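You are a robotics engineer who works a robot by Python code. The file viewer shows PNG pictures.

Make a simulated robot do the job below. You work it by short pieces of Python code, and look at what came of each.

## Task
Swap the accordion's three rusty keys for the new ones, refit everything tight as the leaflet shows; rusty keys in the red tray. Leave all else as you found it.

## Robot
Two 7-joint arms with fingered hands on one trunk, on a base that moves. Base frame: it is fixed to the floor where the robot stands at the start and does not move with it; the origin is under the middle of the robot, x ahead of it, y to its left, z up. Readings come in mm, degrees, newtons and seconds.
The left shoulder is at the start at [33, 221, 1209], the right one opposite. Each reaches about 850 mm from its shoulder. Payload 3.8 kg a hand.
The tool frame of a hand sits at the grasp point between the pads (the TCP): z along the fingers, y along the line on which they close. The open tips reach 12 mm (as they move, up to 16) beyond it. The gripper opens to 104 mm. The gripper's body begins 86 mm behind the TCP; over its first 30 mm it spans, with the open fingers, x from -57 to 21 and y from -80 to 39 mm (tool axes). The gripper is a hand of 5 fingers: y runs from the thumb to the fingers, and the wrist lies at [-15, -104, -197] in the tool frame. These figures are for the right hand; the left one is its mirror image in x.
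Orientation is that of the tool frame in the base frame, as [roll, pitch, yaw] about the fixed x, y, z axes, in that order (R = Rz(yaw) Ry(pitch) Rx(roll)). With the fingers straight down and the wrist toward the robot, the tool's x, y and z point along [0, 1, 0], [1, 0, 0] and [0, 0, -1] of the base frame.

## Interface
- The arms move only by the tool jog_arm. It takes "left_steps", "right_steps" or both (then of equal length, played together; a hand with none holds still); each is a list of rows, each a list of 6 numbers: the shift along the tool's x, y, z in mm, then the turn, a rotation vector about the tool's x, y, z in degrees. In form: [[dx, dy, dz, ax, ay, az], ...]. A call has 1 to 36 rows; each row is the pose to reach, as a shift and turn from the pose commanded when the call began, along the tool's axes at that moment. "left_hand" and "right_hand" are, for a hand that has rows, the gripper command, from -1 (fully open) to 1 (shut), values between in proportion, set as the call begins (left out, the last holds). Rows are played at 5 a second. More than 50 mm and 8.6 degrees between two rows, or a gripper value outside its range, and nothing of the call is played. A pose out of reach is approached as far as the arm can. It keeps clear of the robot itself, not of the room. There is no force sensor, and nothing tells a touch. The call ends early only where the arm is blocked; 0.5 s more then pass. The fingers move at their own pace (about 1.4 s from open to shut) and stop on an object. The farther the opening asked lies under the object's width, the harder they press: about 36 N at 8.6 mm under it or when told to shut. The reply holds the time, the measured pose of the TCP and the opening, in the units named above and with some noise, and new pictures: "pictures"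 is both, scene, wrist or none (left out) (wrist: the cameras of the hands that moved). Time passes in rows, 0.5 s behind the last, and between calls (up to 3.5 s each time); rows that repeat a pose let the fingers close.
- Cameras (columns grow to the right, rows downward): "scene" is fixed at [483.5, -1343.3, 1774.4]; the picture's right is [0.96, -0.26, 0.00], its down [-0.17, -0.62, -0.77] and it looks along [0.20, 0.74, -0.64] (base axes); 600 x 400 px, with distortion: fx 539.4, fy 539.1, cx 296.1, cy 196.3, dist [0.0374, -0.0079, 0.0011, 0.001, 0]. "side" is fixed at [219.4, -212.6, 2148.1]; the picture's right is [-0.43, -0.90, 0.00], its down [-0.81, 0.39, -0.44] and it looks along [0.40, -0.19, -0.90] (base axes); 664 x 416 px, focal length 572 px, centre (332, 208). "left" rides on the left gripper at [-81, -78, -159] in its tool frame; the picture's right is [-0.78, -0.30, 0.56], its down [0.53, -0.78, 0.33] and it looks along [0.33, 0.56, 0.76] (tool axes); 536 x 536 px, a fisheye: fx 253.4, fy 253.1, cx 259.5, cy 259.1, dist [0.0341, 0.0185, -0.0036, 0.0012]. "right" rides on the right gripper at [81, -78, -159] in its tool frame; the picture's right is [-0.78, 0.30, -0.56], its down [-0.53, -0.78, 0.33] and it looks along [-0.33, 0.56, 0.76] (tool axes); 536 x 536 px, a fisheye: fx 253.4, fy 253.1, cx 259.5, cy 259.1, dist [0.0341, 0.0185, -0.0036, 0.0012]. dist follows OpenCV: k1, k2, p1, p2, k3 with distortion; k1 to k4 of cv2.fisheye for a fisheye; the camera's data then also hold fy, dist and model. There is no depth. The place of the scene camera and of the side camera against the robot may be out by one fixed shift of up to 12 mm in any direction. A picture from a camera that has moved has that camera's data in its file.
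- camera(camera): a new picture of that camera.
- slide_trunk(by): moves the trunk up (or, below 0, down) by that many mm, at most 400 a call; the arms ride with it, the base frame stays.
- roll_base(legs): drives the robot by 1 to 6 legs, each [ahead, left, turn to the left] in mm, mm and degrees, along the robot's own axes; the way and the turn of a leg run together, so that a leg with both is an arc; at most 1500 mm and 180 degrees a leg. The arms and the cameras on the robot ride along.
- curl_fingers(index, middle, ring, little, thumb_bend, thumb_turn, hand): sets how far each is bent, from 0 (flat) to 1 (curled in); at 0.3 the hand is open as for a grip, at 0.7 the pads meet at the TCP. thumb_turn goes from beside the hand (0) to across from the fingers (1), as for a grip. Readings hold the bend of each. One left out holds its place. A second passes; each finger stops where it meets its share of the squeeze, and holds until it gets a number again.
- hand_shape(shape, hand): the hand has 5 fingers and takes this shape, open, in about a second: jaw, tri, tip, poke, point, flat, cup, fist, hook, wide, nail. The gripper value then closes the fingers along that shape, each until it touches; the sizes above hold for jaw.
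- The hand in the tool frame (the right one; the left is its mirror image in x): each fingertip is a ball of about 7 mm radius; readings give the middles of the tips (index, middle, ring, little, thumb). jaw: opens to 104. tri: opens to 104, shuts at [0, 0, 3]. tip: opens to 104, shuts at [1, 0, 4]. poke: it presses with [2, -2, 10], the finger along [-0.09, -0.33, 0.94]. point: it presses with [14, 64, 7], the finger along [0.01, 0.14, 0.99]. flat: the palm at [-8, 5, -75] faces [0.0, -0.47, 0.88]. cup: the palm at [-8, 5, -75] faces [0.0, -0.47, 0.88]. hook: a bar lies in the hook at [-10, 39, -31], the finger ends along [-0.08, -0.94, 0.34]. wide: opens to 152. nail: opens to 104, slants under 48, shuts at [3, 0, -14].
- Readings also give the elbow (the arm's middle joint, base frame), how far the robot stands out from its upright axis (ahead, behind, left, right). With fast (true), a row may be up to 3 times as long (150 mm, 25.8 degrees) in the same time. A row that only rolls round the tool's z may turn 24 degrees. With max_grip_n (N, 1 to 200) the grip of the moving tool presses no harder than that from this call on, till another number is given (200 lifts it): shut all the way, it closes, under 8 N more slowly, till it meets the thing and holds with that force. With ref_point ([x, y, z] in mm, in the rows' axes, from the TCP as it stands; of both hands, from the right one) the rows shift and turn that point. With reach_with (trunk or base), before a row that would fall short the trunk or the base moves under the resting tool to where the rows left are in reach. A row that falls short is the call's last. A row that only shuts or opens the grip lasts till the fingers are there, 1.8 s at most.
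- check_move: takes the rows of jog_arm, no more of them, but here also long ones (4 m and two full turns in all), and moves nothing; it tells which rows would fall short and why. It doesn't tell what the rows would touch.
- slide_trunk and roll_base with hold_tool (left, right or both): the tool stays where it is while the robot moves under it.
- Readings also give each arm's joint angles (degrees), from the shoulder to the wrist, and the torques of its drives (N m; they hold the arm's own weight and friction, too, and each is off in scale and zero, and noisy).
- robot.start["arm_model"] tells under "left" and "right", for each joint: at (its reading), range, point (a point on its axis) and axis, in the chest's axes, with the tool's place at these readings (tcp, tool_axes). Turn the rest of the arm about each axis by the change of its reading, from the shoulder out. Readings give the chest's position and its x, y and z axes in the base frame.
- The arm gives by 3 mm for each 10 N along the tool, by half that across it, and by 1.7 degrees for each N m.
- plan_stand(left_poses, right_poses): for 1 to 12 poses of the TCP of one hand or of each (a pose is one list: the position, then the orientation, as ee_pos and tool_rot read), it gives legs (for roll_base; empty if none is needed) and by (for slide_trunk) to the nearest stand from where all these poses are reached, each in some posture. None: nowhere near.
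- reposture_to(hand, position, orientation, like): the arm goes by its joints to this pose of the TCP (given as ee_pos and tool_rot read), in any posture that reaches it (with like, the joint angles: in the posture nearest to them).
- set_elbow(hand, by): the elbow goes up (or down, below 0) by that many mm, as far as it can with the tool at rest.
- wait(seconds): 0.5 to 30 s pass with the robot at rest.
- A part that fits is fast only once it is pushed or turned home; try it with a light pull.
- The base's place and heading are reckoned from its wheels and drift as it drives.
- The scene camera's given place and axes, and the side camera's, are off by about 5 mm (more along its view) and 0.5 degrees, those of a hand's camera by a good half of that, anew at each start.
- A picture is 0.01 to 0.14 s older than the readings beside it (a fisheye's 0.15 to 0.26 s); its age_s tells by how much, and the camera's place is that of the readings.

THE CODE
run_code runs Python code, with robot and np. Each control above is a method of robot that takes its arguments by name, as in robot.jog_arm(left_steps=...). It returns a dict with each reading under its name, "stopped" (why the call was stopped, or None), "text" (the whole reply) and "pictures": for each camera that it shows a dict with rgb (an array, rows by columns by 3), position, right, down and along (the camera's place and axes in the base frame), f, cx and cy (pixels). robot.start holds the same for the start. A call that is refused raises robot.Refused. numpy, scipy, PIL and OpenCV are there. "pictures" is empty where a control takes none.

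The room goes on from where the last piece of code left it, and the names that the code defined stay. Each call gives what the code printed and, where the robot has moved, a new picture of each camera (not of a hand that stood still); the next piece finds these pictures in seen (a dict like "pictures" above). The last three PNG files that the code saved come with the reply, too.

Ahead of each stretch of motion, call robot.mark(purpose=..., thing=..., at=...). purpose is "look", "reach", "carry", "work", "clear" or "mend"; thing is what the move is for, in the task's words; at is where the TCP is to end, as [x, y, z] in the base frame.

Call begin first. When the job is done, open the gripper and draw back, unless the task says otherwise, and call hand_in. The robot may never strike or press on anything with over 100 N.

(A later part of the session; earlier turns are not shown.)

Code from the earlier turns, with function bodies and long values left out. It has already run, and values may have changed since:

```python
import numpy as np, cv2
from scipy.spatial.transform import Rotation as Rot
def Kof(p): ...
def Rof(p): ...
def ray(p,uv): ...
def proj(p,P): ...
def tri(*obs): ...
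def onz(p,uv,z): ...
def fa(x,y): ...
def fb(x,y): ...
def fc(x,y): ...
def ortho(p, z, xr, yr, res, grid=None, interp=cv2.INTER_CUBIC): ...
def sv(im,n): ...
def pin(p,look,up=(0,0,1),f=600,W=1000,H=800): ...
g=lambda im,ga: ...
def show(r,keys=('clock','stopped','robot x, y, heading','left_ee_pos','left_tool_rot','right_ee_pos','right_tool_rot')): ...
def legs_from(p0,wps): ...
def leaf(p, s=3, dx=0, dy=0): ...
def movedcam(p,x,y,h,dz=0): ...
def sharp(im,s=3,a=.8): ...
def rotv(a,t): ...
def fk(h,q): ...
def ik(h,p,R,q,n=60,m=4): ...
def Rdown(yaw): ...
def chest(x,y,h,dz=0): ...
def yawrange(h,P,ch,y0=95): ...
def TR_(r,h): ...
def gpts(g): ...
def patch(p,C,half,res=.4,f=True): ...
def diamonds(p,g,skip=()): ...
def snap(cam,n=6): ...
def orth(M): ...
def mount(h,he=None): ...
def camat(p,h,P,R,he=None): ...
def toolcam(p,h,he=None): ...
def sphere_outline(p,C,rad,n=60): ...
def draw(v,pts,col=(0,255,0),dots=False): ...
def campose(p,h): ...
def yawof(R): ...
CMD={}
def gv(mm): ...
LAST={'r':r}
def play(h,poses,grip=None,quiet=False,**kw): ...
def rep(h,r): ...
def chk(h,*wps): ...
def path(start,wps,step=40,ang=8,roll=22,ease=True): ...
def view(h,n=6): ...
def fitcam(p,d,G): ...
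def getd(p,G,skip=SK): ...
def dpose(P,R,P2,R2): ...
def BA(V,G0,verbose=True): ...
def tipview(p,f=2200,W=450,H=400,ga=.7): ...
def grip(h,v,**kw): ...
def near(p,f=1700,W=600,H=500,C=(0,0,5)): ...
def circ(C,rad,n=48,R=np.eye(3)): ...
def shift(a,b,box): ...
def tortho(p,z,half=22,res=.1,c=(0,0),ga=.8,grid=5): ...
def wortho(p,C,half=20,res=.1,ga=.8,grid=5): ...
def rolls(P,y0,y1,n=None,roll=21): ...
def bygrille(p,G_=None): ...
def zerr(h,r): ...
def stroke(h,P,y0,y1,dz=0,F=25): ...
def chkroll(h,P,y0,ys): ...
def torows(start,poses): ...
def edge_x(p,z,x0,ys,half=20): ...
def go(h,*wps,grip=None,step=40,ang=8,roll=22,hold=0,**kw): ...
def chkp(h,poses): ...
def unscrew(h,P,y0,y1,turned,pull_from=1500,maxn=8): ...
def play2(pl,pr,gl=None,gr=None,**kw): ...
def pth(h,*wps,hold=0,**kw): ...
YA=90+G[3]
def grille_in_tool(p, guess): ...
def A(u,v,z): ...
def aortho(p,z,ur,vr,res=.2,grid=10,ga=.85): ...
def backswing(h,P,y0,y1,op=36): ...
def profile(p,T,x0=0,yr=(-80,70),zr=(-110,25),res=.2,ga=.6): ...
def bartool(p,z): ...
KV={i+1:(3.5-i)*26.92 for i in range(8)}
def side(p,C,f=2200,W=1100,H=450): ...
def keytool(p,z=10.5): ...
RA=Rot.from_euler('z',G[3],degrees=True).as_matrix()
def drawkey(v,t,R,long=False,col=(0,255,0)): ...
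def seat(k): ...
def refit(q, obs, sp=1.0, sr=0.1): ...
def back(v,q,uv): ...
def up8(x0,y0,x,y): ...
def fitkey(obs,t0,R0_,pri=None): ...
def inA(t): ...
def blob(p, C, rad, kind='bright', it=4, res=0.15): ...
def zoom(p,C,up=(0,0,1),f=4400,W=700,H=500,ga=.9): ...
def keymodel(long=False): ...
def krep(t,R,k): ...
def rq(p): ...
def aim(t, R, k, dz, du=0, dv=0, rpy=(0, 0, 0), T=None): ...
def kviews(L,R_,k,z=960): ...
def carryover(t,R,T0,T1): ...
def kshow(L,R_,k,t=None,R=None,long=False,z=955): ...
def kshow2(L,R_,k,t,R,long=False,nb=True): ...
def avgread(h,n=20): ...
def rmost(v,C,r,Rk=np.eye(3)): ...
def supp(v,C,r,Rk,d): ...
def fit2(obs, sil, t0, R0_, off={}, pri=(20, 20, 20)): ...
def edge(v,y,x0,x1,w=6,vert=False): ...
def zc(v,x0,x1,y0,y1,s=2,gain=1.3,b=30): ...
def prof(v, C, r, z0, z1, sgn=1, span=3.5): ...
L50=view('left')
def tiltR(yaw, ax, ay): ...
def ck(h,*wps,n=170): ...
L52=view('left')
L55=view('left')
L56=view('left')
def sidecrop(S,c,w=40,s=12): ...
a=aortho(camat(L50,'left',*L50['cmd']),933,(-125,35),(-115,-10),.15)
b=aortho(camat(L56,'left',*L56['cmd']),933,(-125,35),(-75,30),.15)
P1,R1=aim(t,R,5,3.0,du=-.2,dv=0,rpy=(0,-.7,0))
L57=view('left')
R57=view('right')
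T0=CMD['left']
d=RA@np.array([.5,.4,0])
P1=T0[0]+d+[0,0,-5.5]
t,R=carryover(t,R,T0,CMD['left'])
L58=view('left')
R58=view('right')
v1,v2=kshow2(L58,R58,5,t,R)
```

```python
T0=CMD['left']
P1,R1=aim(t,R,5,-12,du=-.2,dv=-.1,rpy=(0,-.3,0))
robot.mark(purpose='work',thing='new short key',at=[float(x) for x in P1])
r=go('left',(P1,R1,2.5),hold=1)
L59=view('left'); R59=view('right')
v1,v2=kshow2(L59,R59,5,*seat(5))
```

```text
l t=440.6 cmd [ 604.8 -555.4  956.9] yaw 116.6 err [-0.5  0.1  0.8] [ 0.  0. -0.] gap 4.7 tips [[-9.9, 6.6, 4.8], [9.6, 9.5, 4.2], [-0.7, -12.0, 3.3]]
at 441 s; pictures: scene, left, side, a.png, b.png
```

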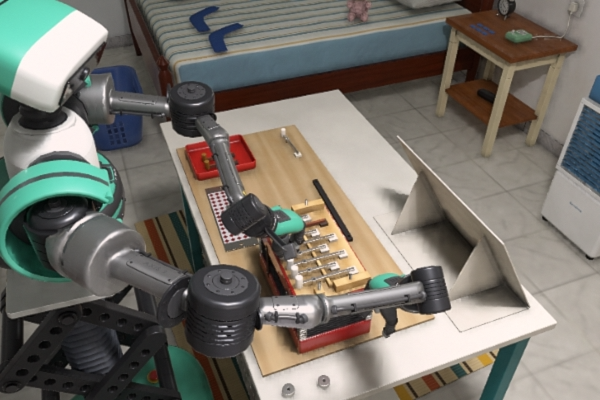

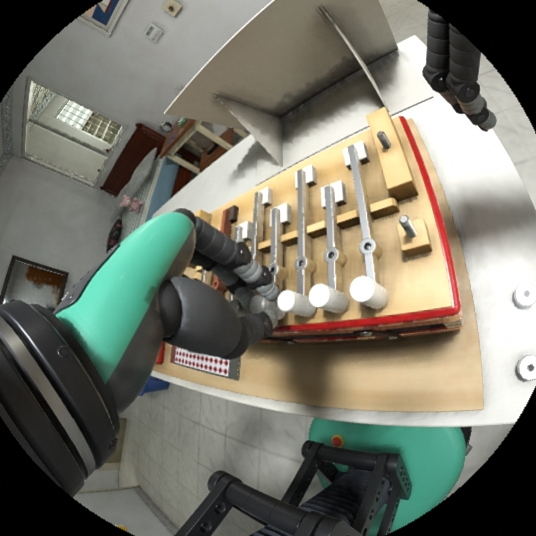

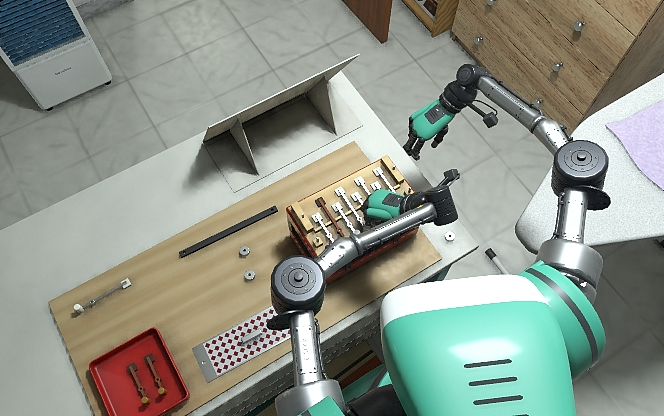

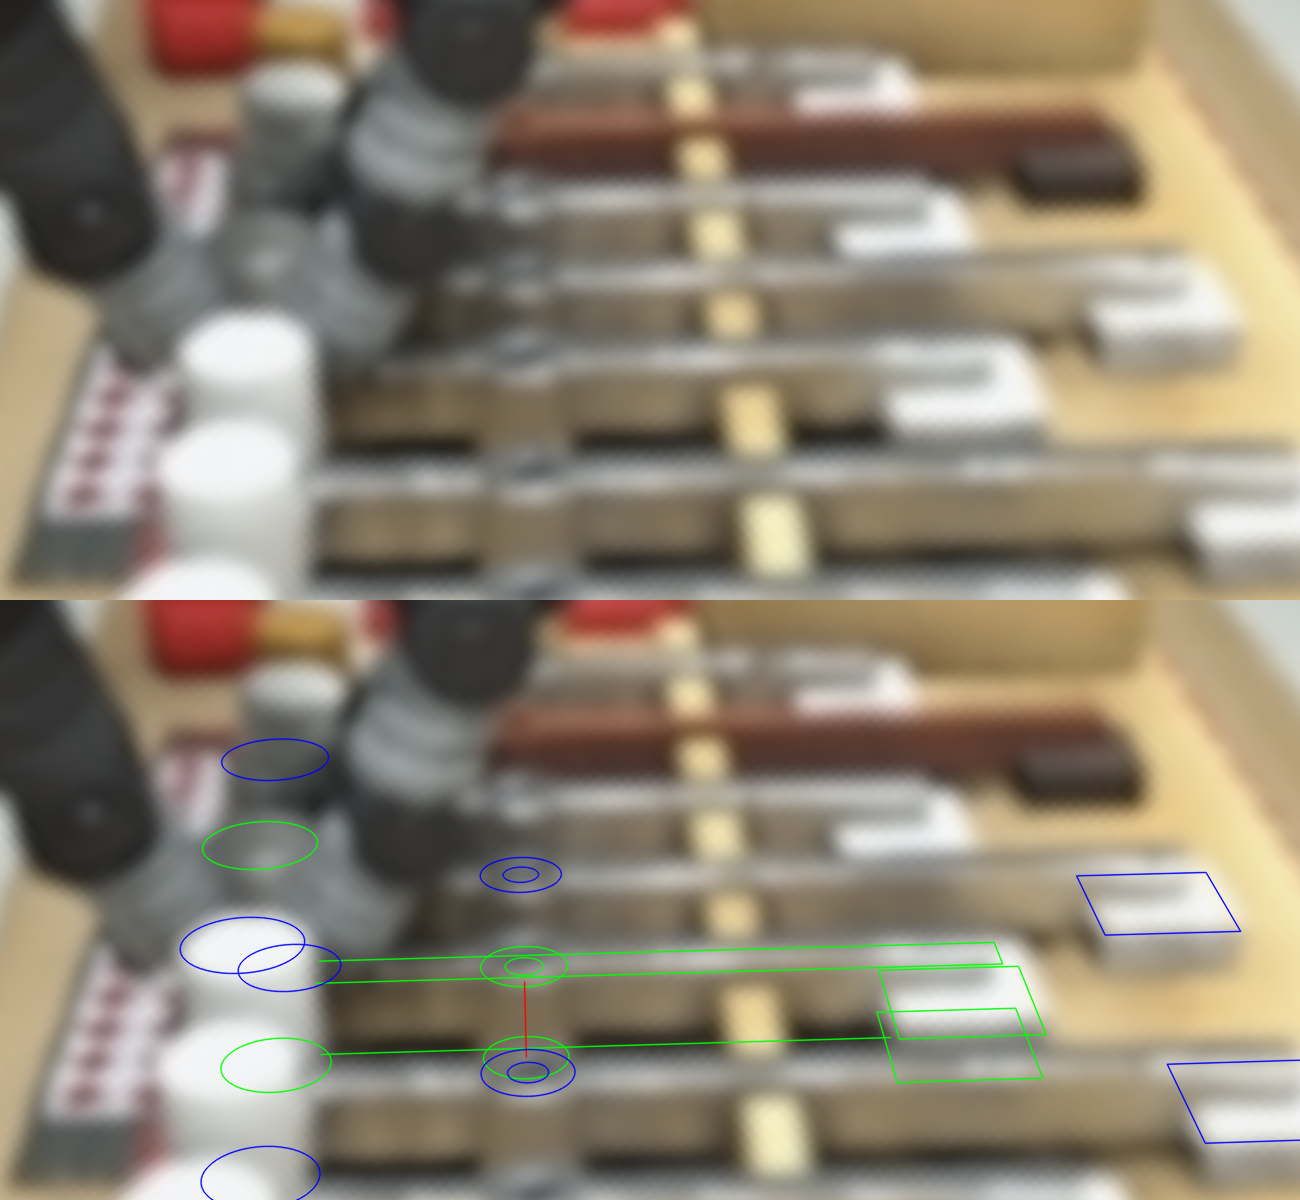

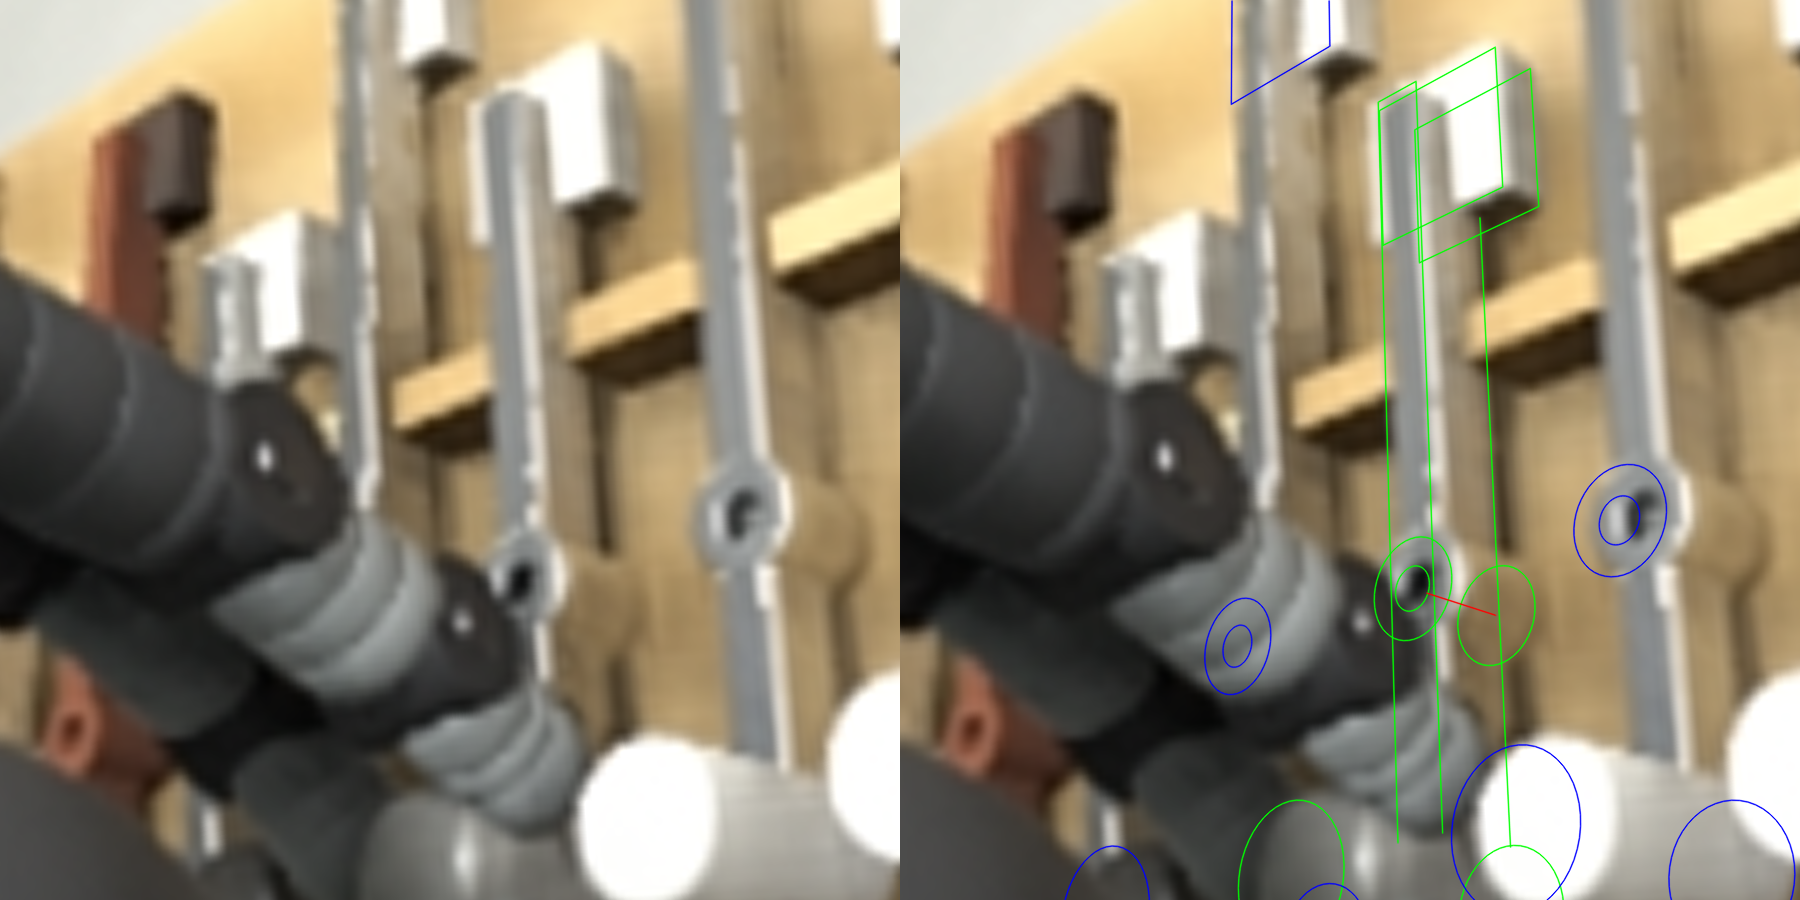

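```python
P1,R1=CMD['left']; P1=P1+[0,0,-1.5]
r=go('left',(P1,R1))
robot.mark(purpose='clear',thing='new short key',at=[float(x) for x in P1+[0,0,26]])
r=grip('left',gv(23))
K2=A(-101,KV[2]+.3,956.5)
r=go('left',(P1+[0,0,26],R1,13))
robot.mark(purpose='reach',thing='rusty key',at=[float(x) for x in K2])
r=go('left',(K2+[0,0,24],YA,22),grip=gv(26),hold=1)
L60=view('left'); R60=view('right')
v1,v2=kshow2(L60,R60,5,*seat(5))
sv(aortho(camat(L60,'left',*L60['cmd']),964,(-125,-60),(-20,110),.15),'c.png')
```

```text
l t=441.0 cmd [ 604.8 -555.4  955.4] yaw 116.6 err [-0.2 -0.4  2.3] [ 0.1 -0.  -0. ] gap 4.7 tips [[-9.9, 6.6, 4.8], [10.1, 8.8, 4.3], [-0.7, -12.0, 3.3]]
l t=442.5 cmd [ 604.8 -555.4  955.4] yaw 116.6 err [ 0.  -1.3 -0. ] [ 0.1 -0.  -0. ] gap 22.5 tips [[-9.6, 18.9, 3.9], [8.9, 19.1, 3.9], [0.0, -18.8, 3.3]]
l t=443.4 cmd [ 604.8 -555.4  981.4] yaw 116.6 err [-1.1 -0.2  0.5] [-0.   0.1  0.1] gap 22.2 tips [[-9.4, 18.6, 4.1], [8.9, 19.1, 3.9], [0.0, -18.8, 3.3]]
l t=444.9 cmd [ 602.  -471.7  980.5] yaw 91.4 err [ 0.2  0.4 -0.2] [-0.1  0.1  0.2] gap 24.8 tips [[-8.9, 19.9, 4.3], [9.0, 20.2, 4.0], [-0.2, -20.5, 2.8]]
at 445 s; pictures: scene, left, side, a.png, b.png, c.png
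```

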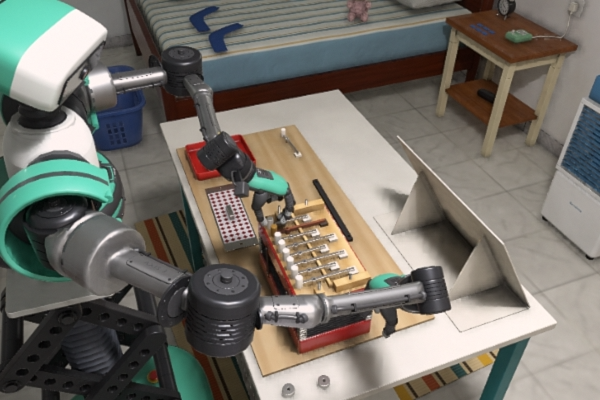

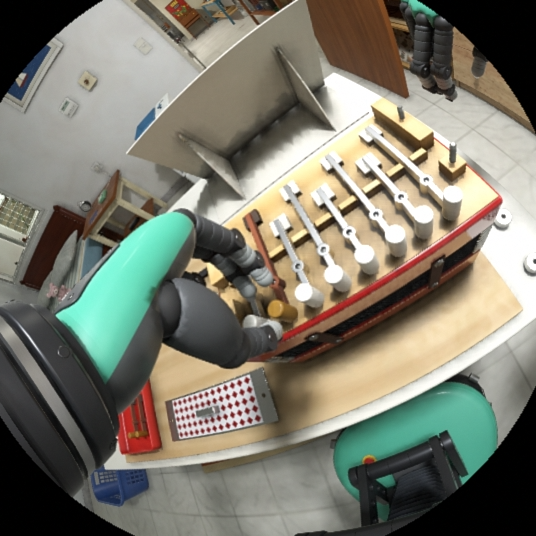

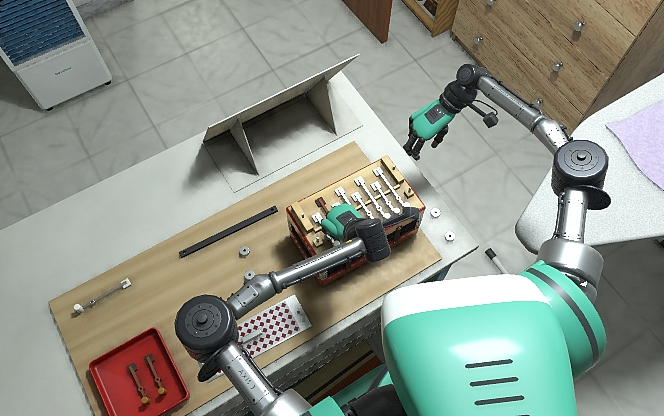

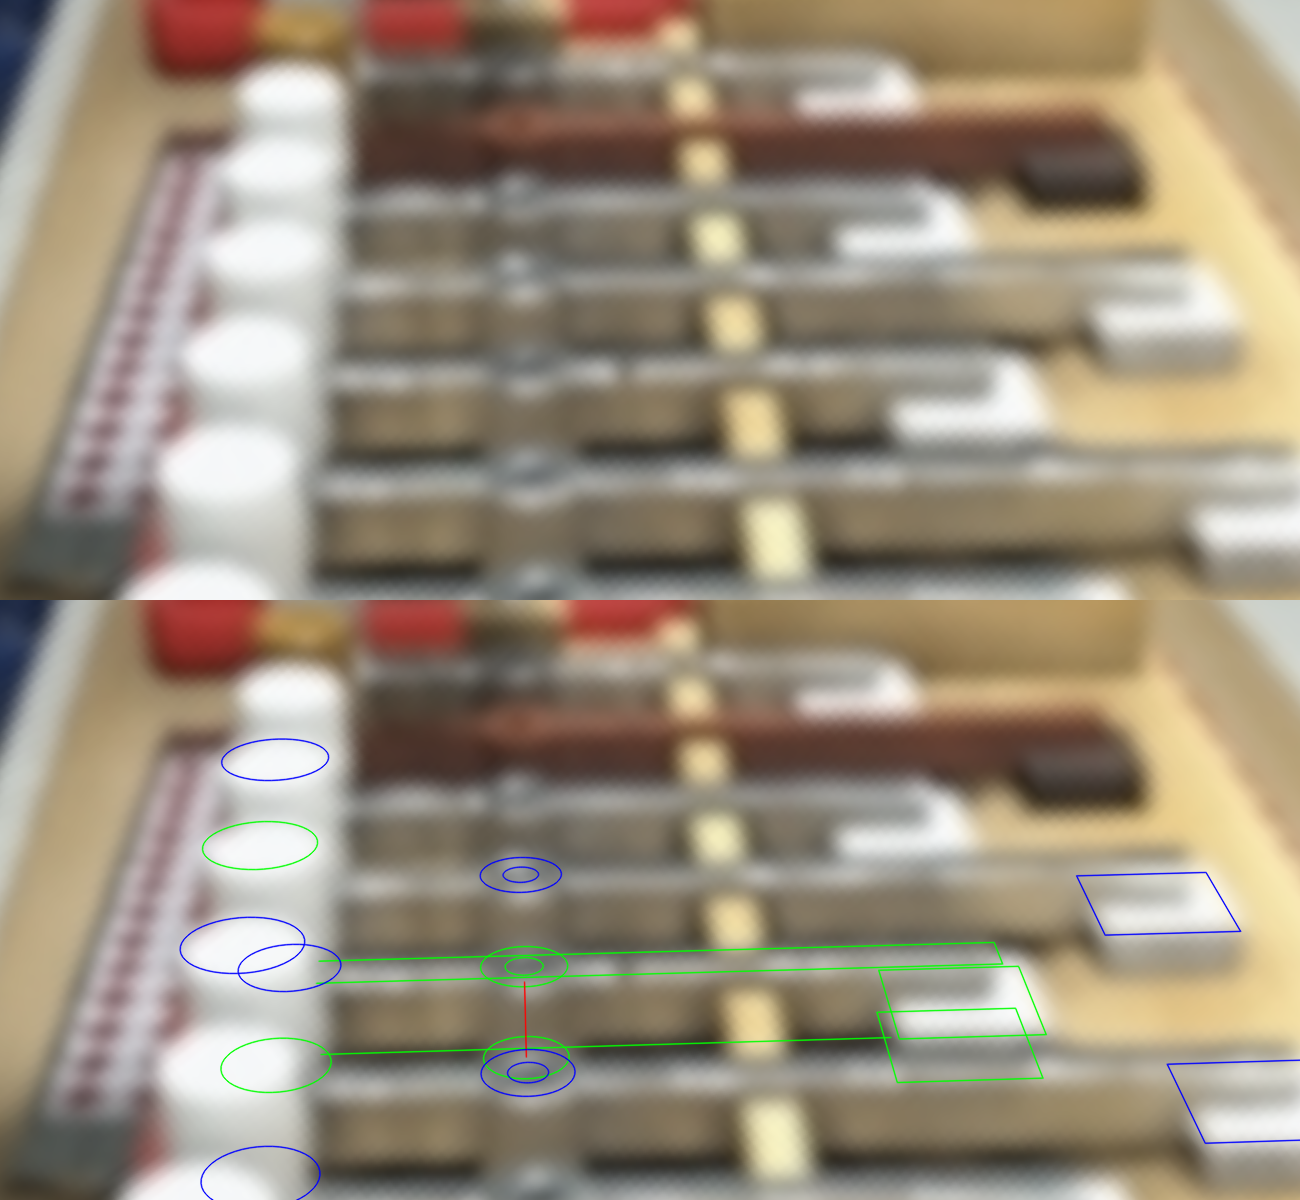

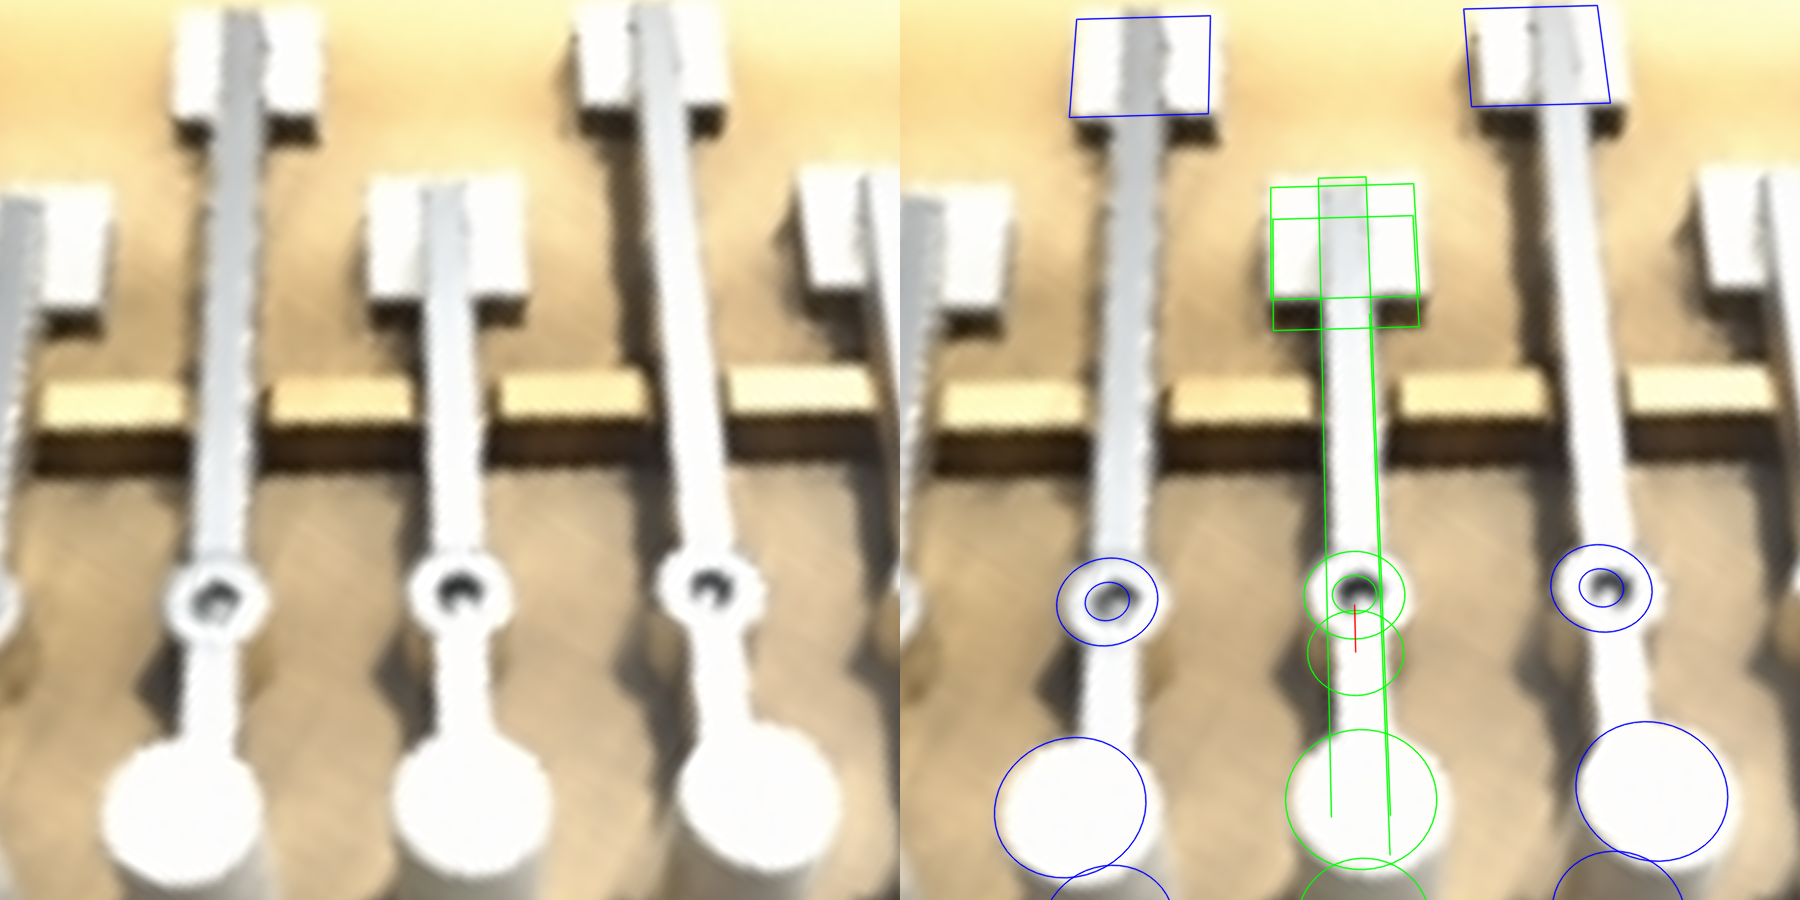

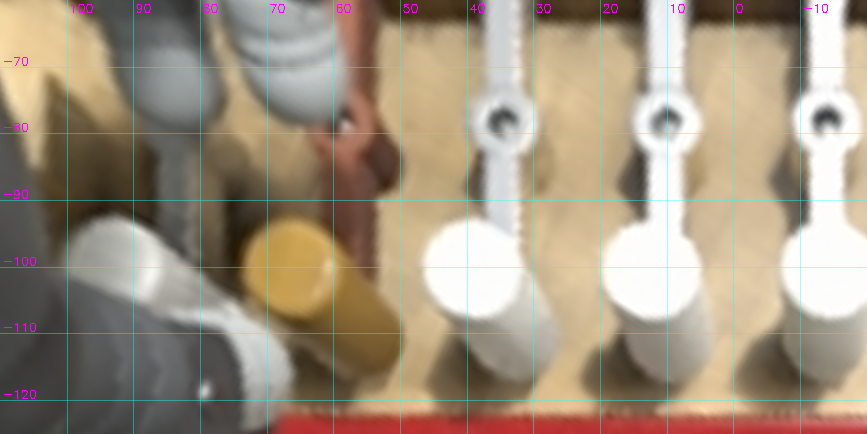

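```python
K2=A(-101,KV[2]-.5,956.5)
r=go('left',(K2,YA,10))
r=grip('left',1,max_grip_n=18)
robot.mark(purpose='carry',thing='rusty key',at=[527,122,802])
r=go('left',(K2+[0,0,15],YA,5),(K2+[0,0,55],YA,20),hold=1)
L61=view('left'); R61=view('right')
v1,v2=kshow2(L61,R61,2,*seat(2),long=True)
v=pin(rq(R61),A(-40,KV[2],975),f=2200,W=1300,H=700); drawkey(v,seat(2)[0]+[0,0,55],RA,True); sv(v['rgb'],'a.png')
```

```text
l t=446.1 cmd [ 602.1 -472.5  956.5] yaw 91.4 err [-0.3  0.9  1.4] [-0.1 -0.   0.2] gap 24.8 tips [[-8.9, 19.9, 4.3], [9.0, 20.2, 4.0], [-0.2, -20.5, 2.8]]
l t=447.6 cmd [ 602.1 -472.5  956.5] yaw 91.4 err [-0.8  0.7  1.3] [-0.1  0.1  0.2] gap 5.6 tips [[-9.2, 8.0, 4.6], [8.7, 9.3, 3.9], [-0.7, -10.9, 2.6]]
l t=449.4 cmd [ 602.1 -472.5 1011.5] yaw 91.4 err [-1.  -0.4 -0.5] [-0.1  0.1  0.3] gap 4.7 tips [[-9.2, 8.2, 3.4], [8.7, 9.3, 3.9], [-0.7, -10.9, 2.6]]
at 449 s; pictures: scene, left, side, b.png, a.png
```

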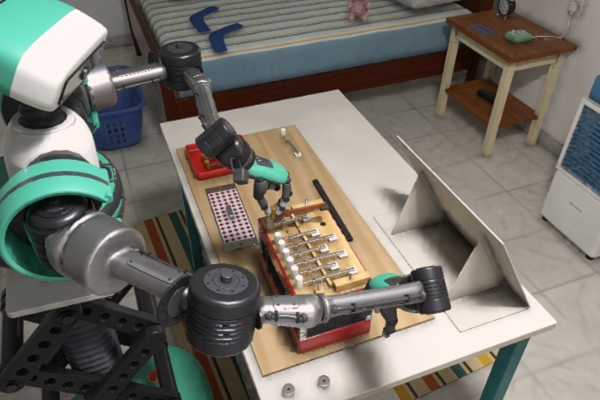

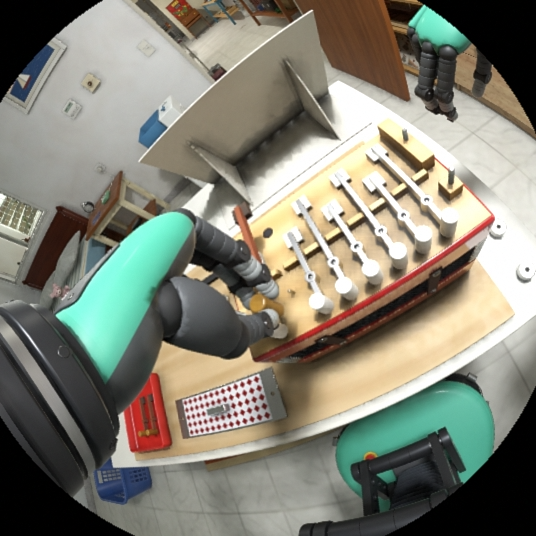

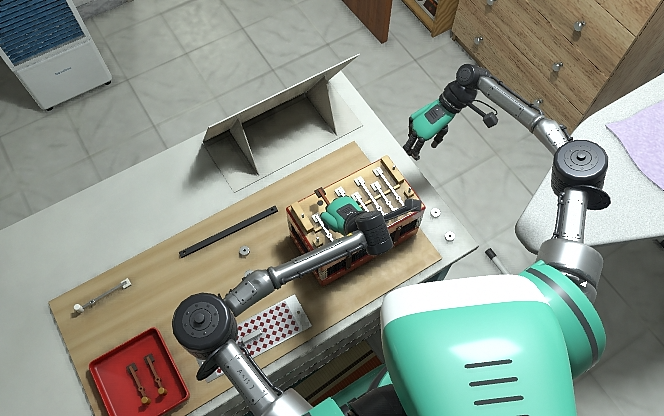

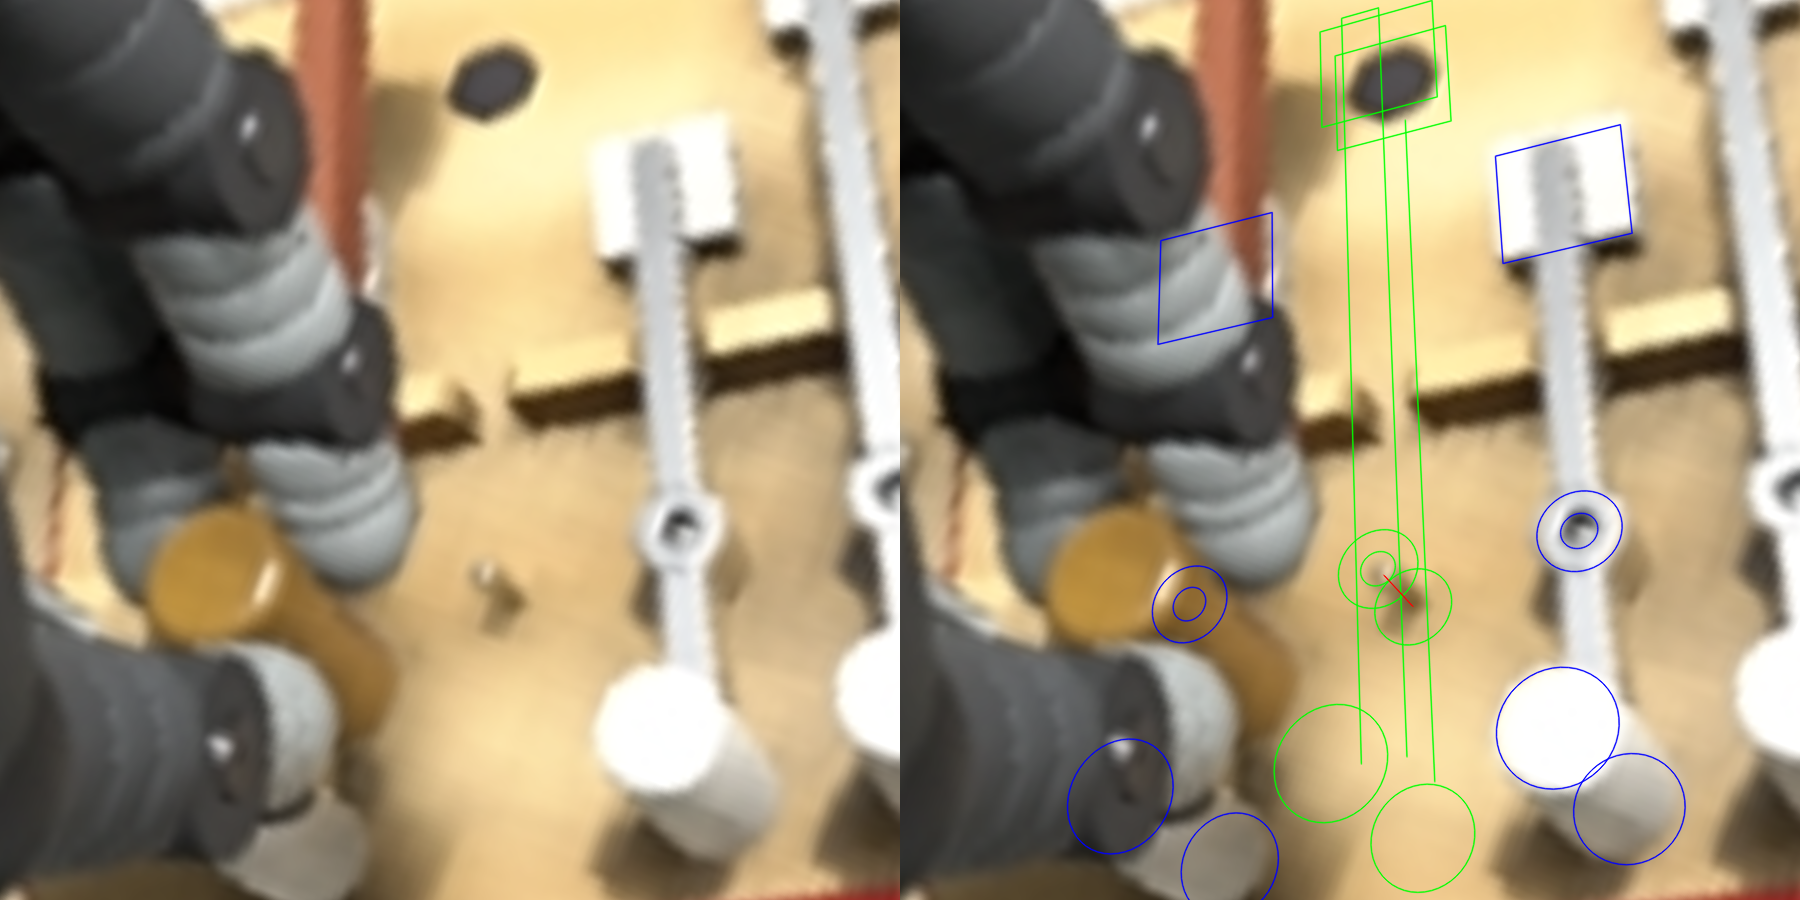

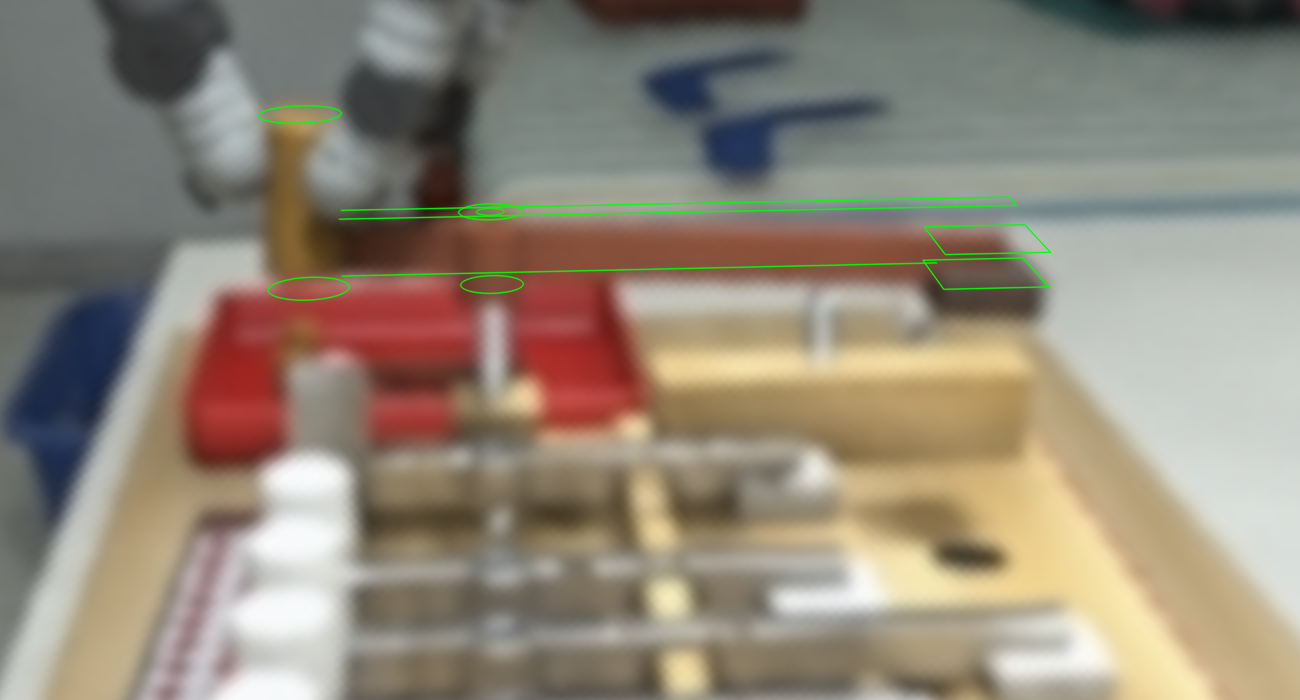

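```python
q=camat(L52,'left',*L52['cmd'])
a=ortho(q,777,(470,720),(-20,190),.4,20); b=ortho(q,800,(470,720),(-20,190),.4,20)
q=camat(L55,'left',*L55['cmd'])
c=ortho(q,785.7,(700,950),(-40,170),.4,20)
sv(np.hstack([a,b,c]),'a.png')
```

```text
at 449 s; pictures: a.png
```

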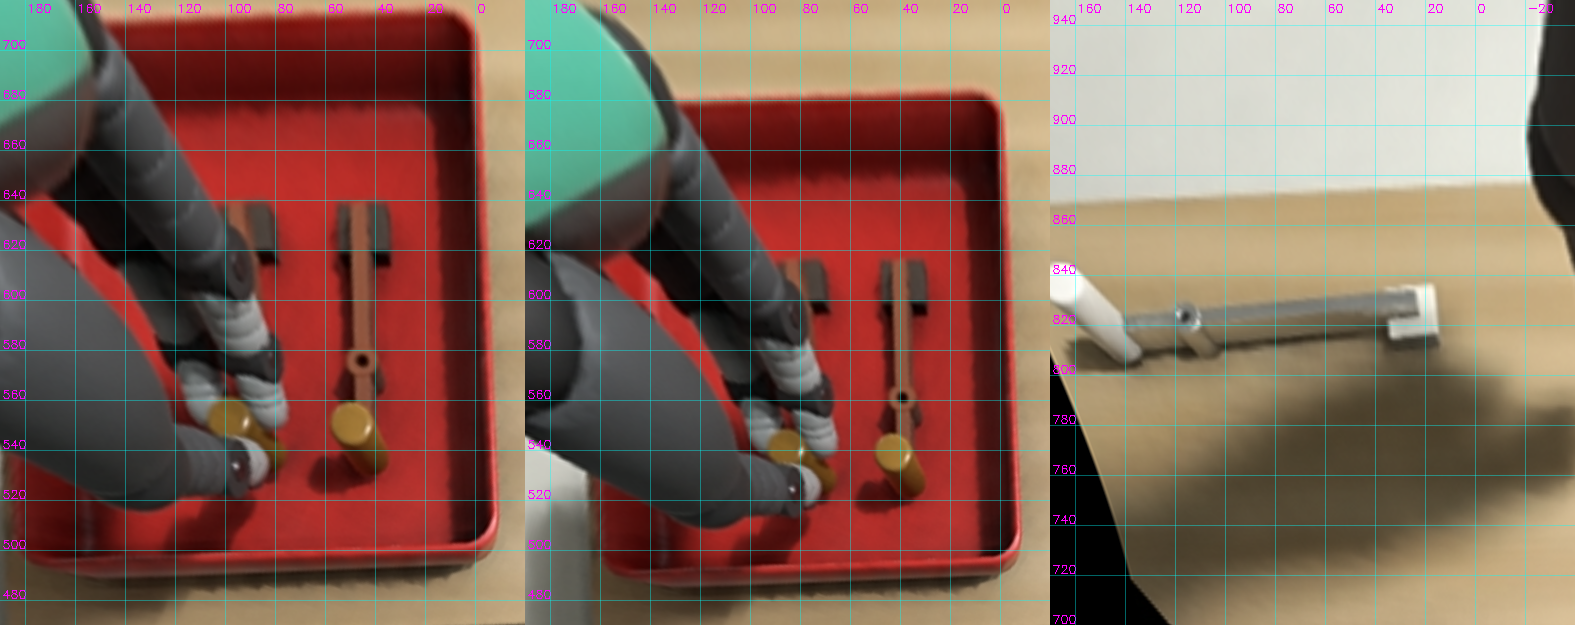

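```python
NK1=np.array([825,97.5,783.5])
for ax,ay in((0,0),(-8,0),(-10,0),(-8,6),(-6,8),(-12,0),(-10,4),(-4,10)):
    Rr=tiltR(96,ax,ay); print(ax,ay,'wrist',(NK1+Rr@[15,-104,-197]).round(0),end=' ')
    ck('left',((600,-200,1000),90),((700,50,900),95),(NK1+[0,0,20],Rr),(NK1+[1,1,-1],Rr),n=130)
    Rr=tiltR(181.4,ax,ay); print('     place',end=' '); ck('left',(A(-50,KV[2]+30,1010),140),(A(-50,KV[2],985),Rr),(A(-50,KV[2],960),Rr),(A(-50,KV[2],944),Rr),n=200)
```

```text
0 0 wrist [720. 102. 980.] left hand would fall short: row 3, 4 (row 3: the arm is stretched; short by 12.0 mm and 0.0 degrees; the last pose is in reach wit
     place every row is in reach
-8 0 wrist [694.  99. 964.] left hand would fall short: row 4 (row 4: the arm is stretched; short by 8.0 mm and 0.0 degrees; the last pose is in reach with th
     place left hand would fall short: row 4 (row 4: joint 2, 6 at its end (1 is at the shoulder); short by 8.0 mm and 0.0 degrees; the last pose is in reach with the trunk moved by -100.0 mm; with reach_with th
-10 0 wrist [688.  98. 959.] every row is in reach
     place left hand would fall short: row 2, 3, 4 (row 2: joint 2, 6 at its end (1 is at the shoulder); short by 4.0 mm and 3.0 degrees; no clear posture reaches the last pose from here; it does with the base 1
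-8 6 wrist [696.  79. 965.] every row is in reach
     place left hand would fall short: row 2, 3, 4 (row 2: joint 2, 6 at its end (1 is at the shoulder); short by 5.0 mm and 5.0 degrees; no clear posture reaches the last pose from here; it does with the base 1
-6 8 wrist [703.  73. 969.] every row is in reach
     place left hand would fall short: row 2, 3, 4 (row 2: joint 2, 6 at its end (1 is at the shoulder); short by 5.0 mm and 4.0 degrees; no clear posture reaches the last pose from here; it does with the base 1
-12 0 wrist [682.  98. 955.] every row is in reach
     place left hand would fall short: row 2, 3, 4 (row 2: joint 2, 6 at its end (1 is at the shoulder); short by 6.0 mm and 6.0 degrees; no clear posture reaches the last pose from here; it does with the base 1
-10 4 wrist [689.  85. 960.] every row is in reach
     place left hand would fall short: row 2, 3, 4 (row 2: joint 2, 6 at its end (1 is at the shoulder); short by 6.0 mm and 6.0 degrees; no clear posture reaches the last pose from here; it does with the base 1
-4 10 wrist [710.  67. 972.] every row is in reach
     place left hand would fall short: row 2, 3, 4 (row 2: joint 2, 6 at its end (1 is at the shoulder); short by 4.0 mm and 3.0 degrees; the last pose is in reach with the trunk moved by -100.0 mm; with reach_w
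at 449 s; pictures: scene, side
```

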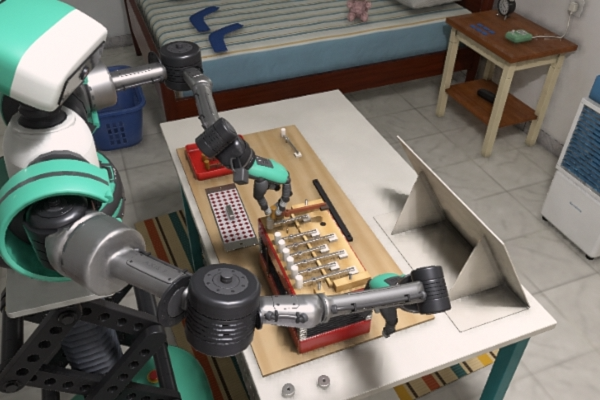

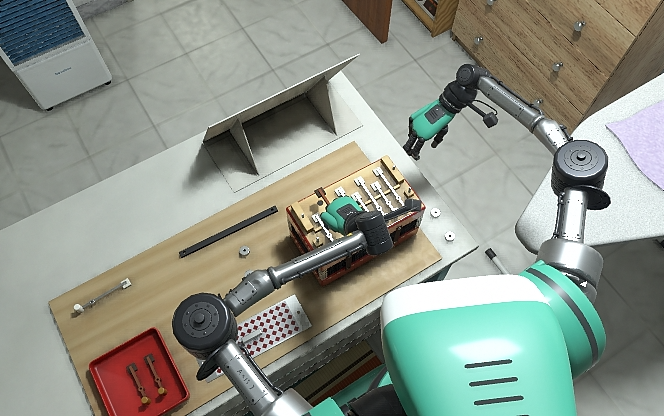

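```python
TR2=np.array([531,117,801.5])
r=go('left',((585,-280,1010),YA,45),((538,60,960),YA,45),(TR2+[0,0,130],YA,30))
r=robot.slide_trunk(by=-100); LAST['r']=r
print(r['text'][:300]); print({k:r[k] for k in('left_ee_pos','left_tool_rot','right_ee_pos','right_tool_rot','chest position','chest axes','left_finger_gap','left_elbow','right_elbow','trunk travel left (down, up)')})
```

```text
l t=453.3 cmd [531.  117.  931.5] yaw 91.4 err [ 0.4  0.4 -0.8] [0.2 0.1 0.2] gap 4.2 tips [[-9.1, 6.2, 3.9], [8.3, 8.3, 5.5], [-0.5, -10.4, 2.6]]
clock: 455.1
left_ee_pos: [530.2, 117.8, 832.6]
left_tool_rot: [-179.8, -0.2, 91.6]
left_finger_gap: 4.2
left_shape: tri
left_bend: [0.69, 0.68, 1.0, 1.0, 0.67, 1.0]
left_fingertips: [[-9.9, 8.4, 4.0], [8.3, 8.3, 5.5], [25.1, -3.7, -65.7], [36.5, -6.4, -69.9], [-0.9, -11.3, 2.8]]
left_joint angles: 
{'left_ee_pos': [530.2, 117.8, 832.6], 'left_tool_rot': [-179.8, -0.2, 91.6], 'right_ee_pos': [725.0, -766.1, 836.4], 'right_tool_rot': [-180.0, -0.1, 180.0], 'chest position': [207.1, -422.5, 1108.1], 'chest axes': [[0.9796, 0.0521, -0.194], [-0.0531, 0.9986, 0.0], [0.1938, 0.0103, 0.981]], 'left_finger_gap': 4.2, 'left_elbow': [135.9, 66.3, 1177.4], 'right_elbow': [410.0, -874.7, 1010.8], 'trunk travel left (down, up)': [-184.0, 272.0]}
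at 455 s; pictures: scene, right, left, side
```

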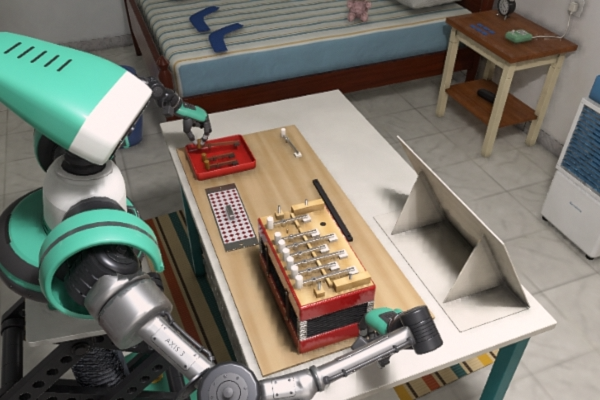

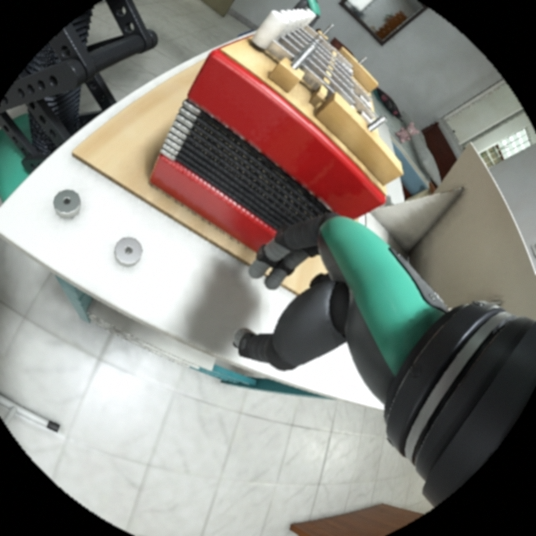

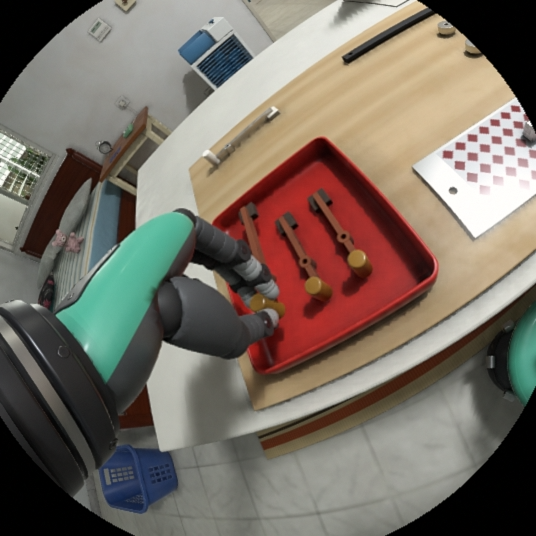

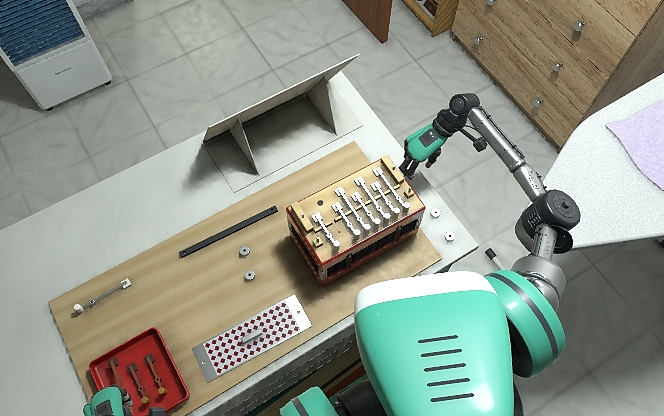

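```python
for h in CMD: CMD[h]=(CMD[h][0]+[0,0,-99],CMD[h][1])
r=go('left',(TR2+[0,0,8],YA,12),(TR2,YA,5))
robot.mark(purpose='clear',thing='rusty key',at=[531,117,840])
r=grip('left',gv(26))
RN1=tiltR(96,-3,0); NK1=np.array([825,97.5,783.5])
ck('left',(TR2+[0,0,40],YA),(NK1+[0,0,35],RN1),(NK1+[2,2,-2],RN1))
robot.mark(purpose='reach',thing='new long key',at=[float(x) for x in NK1])
r=go('left',(TR2+[0,0,42],YA,21),((680,108,850),93,45),(NK1+[-15,0,45],RN1,40),(NK1+[0,0,28],RN1,15),grip=gv(22),hold=2)
L62=view('left'); q=camat(L62,'left',*L62['cmd'])
tk,Rk=np.array([819.7,147.8,772.5]),Rot.from_euler('z',-84,degrees=True).as_matrix()
v=pin(q,tk+Rk@[60,0,8],up=(1,0,0),f=1700,W=1400,H=700); raw=v['rgb'].copy()
drawkey(v,tk,Rk,True); sv(np.vstack([raw,v['rgb']]),'a.png')
```

```text
l t=456.1 cmd [531.  117.  801.5] yaw 91.4 err [ 0.1 -0.7 -0.7] [-0.1 -0.3  0.2] gap 4.0 tips [[-9.2, 6.9, 4.1], [8.3, 8.3, 5.5], [-0.9, -11.3, 2.8]]
l t=457.8 cmd [531.  117.  801.5] yaw 91.4 err [-0.1 -0.8 -0.9] [-0.1 -0.1  0.1] gap 24.8 tips [[-9.0, 20.2, 3.9], [8.3, 20.7, 4.3], [0.4, -21.1, 3.2]]
every row is in reach
l t=460.9 cmd [825.   97.5 811.5] yaw 96.0 err [-0.2 -0.7 -1.2] [ 0.2  0.2 -0.2] gap 22.4 tips [[-9.7, 18.2, 4.3], [9.0, 17.0, 4.3], [0.4, -18.4, 3.7]]
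at 461 s; pictures: scene, left, side, a.png
```

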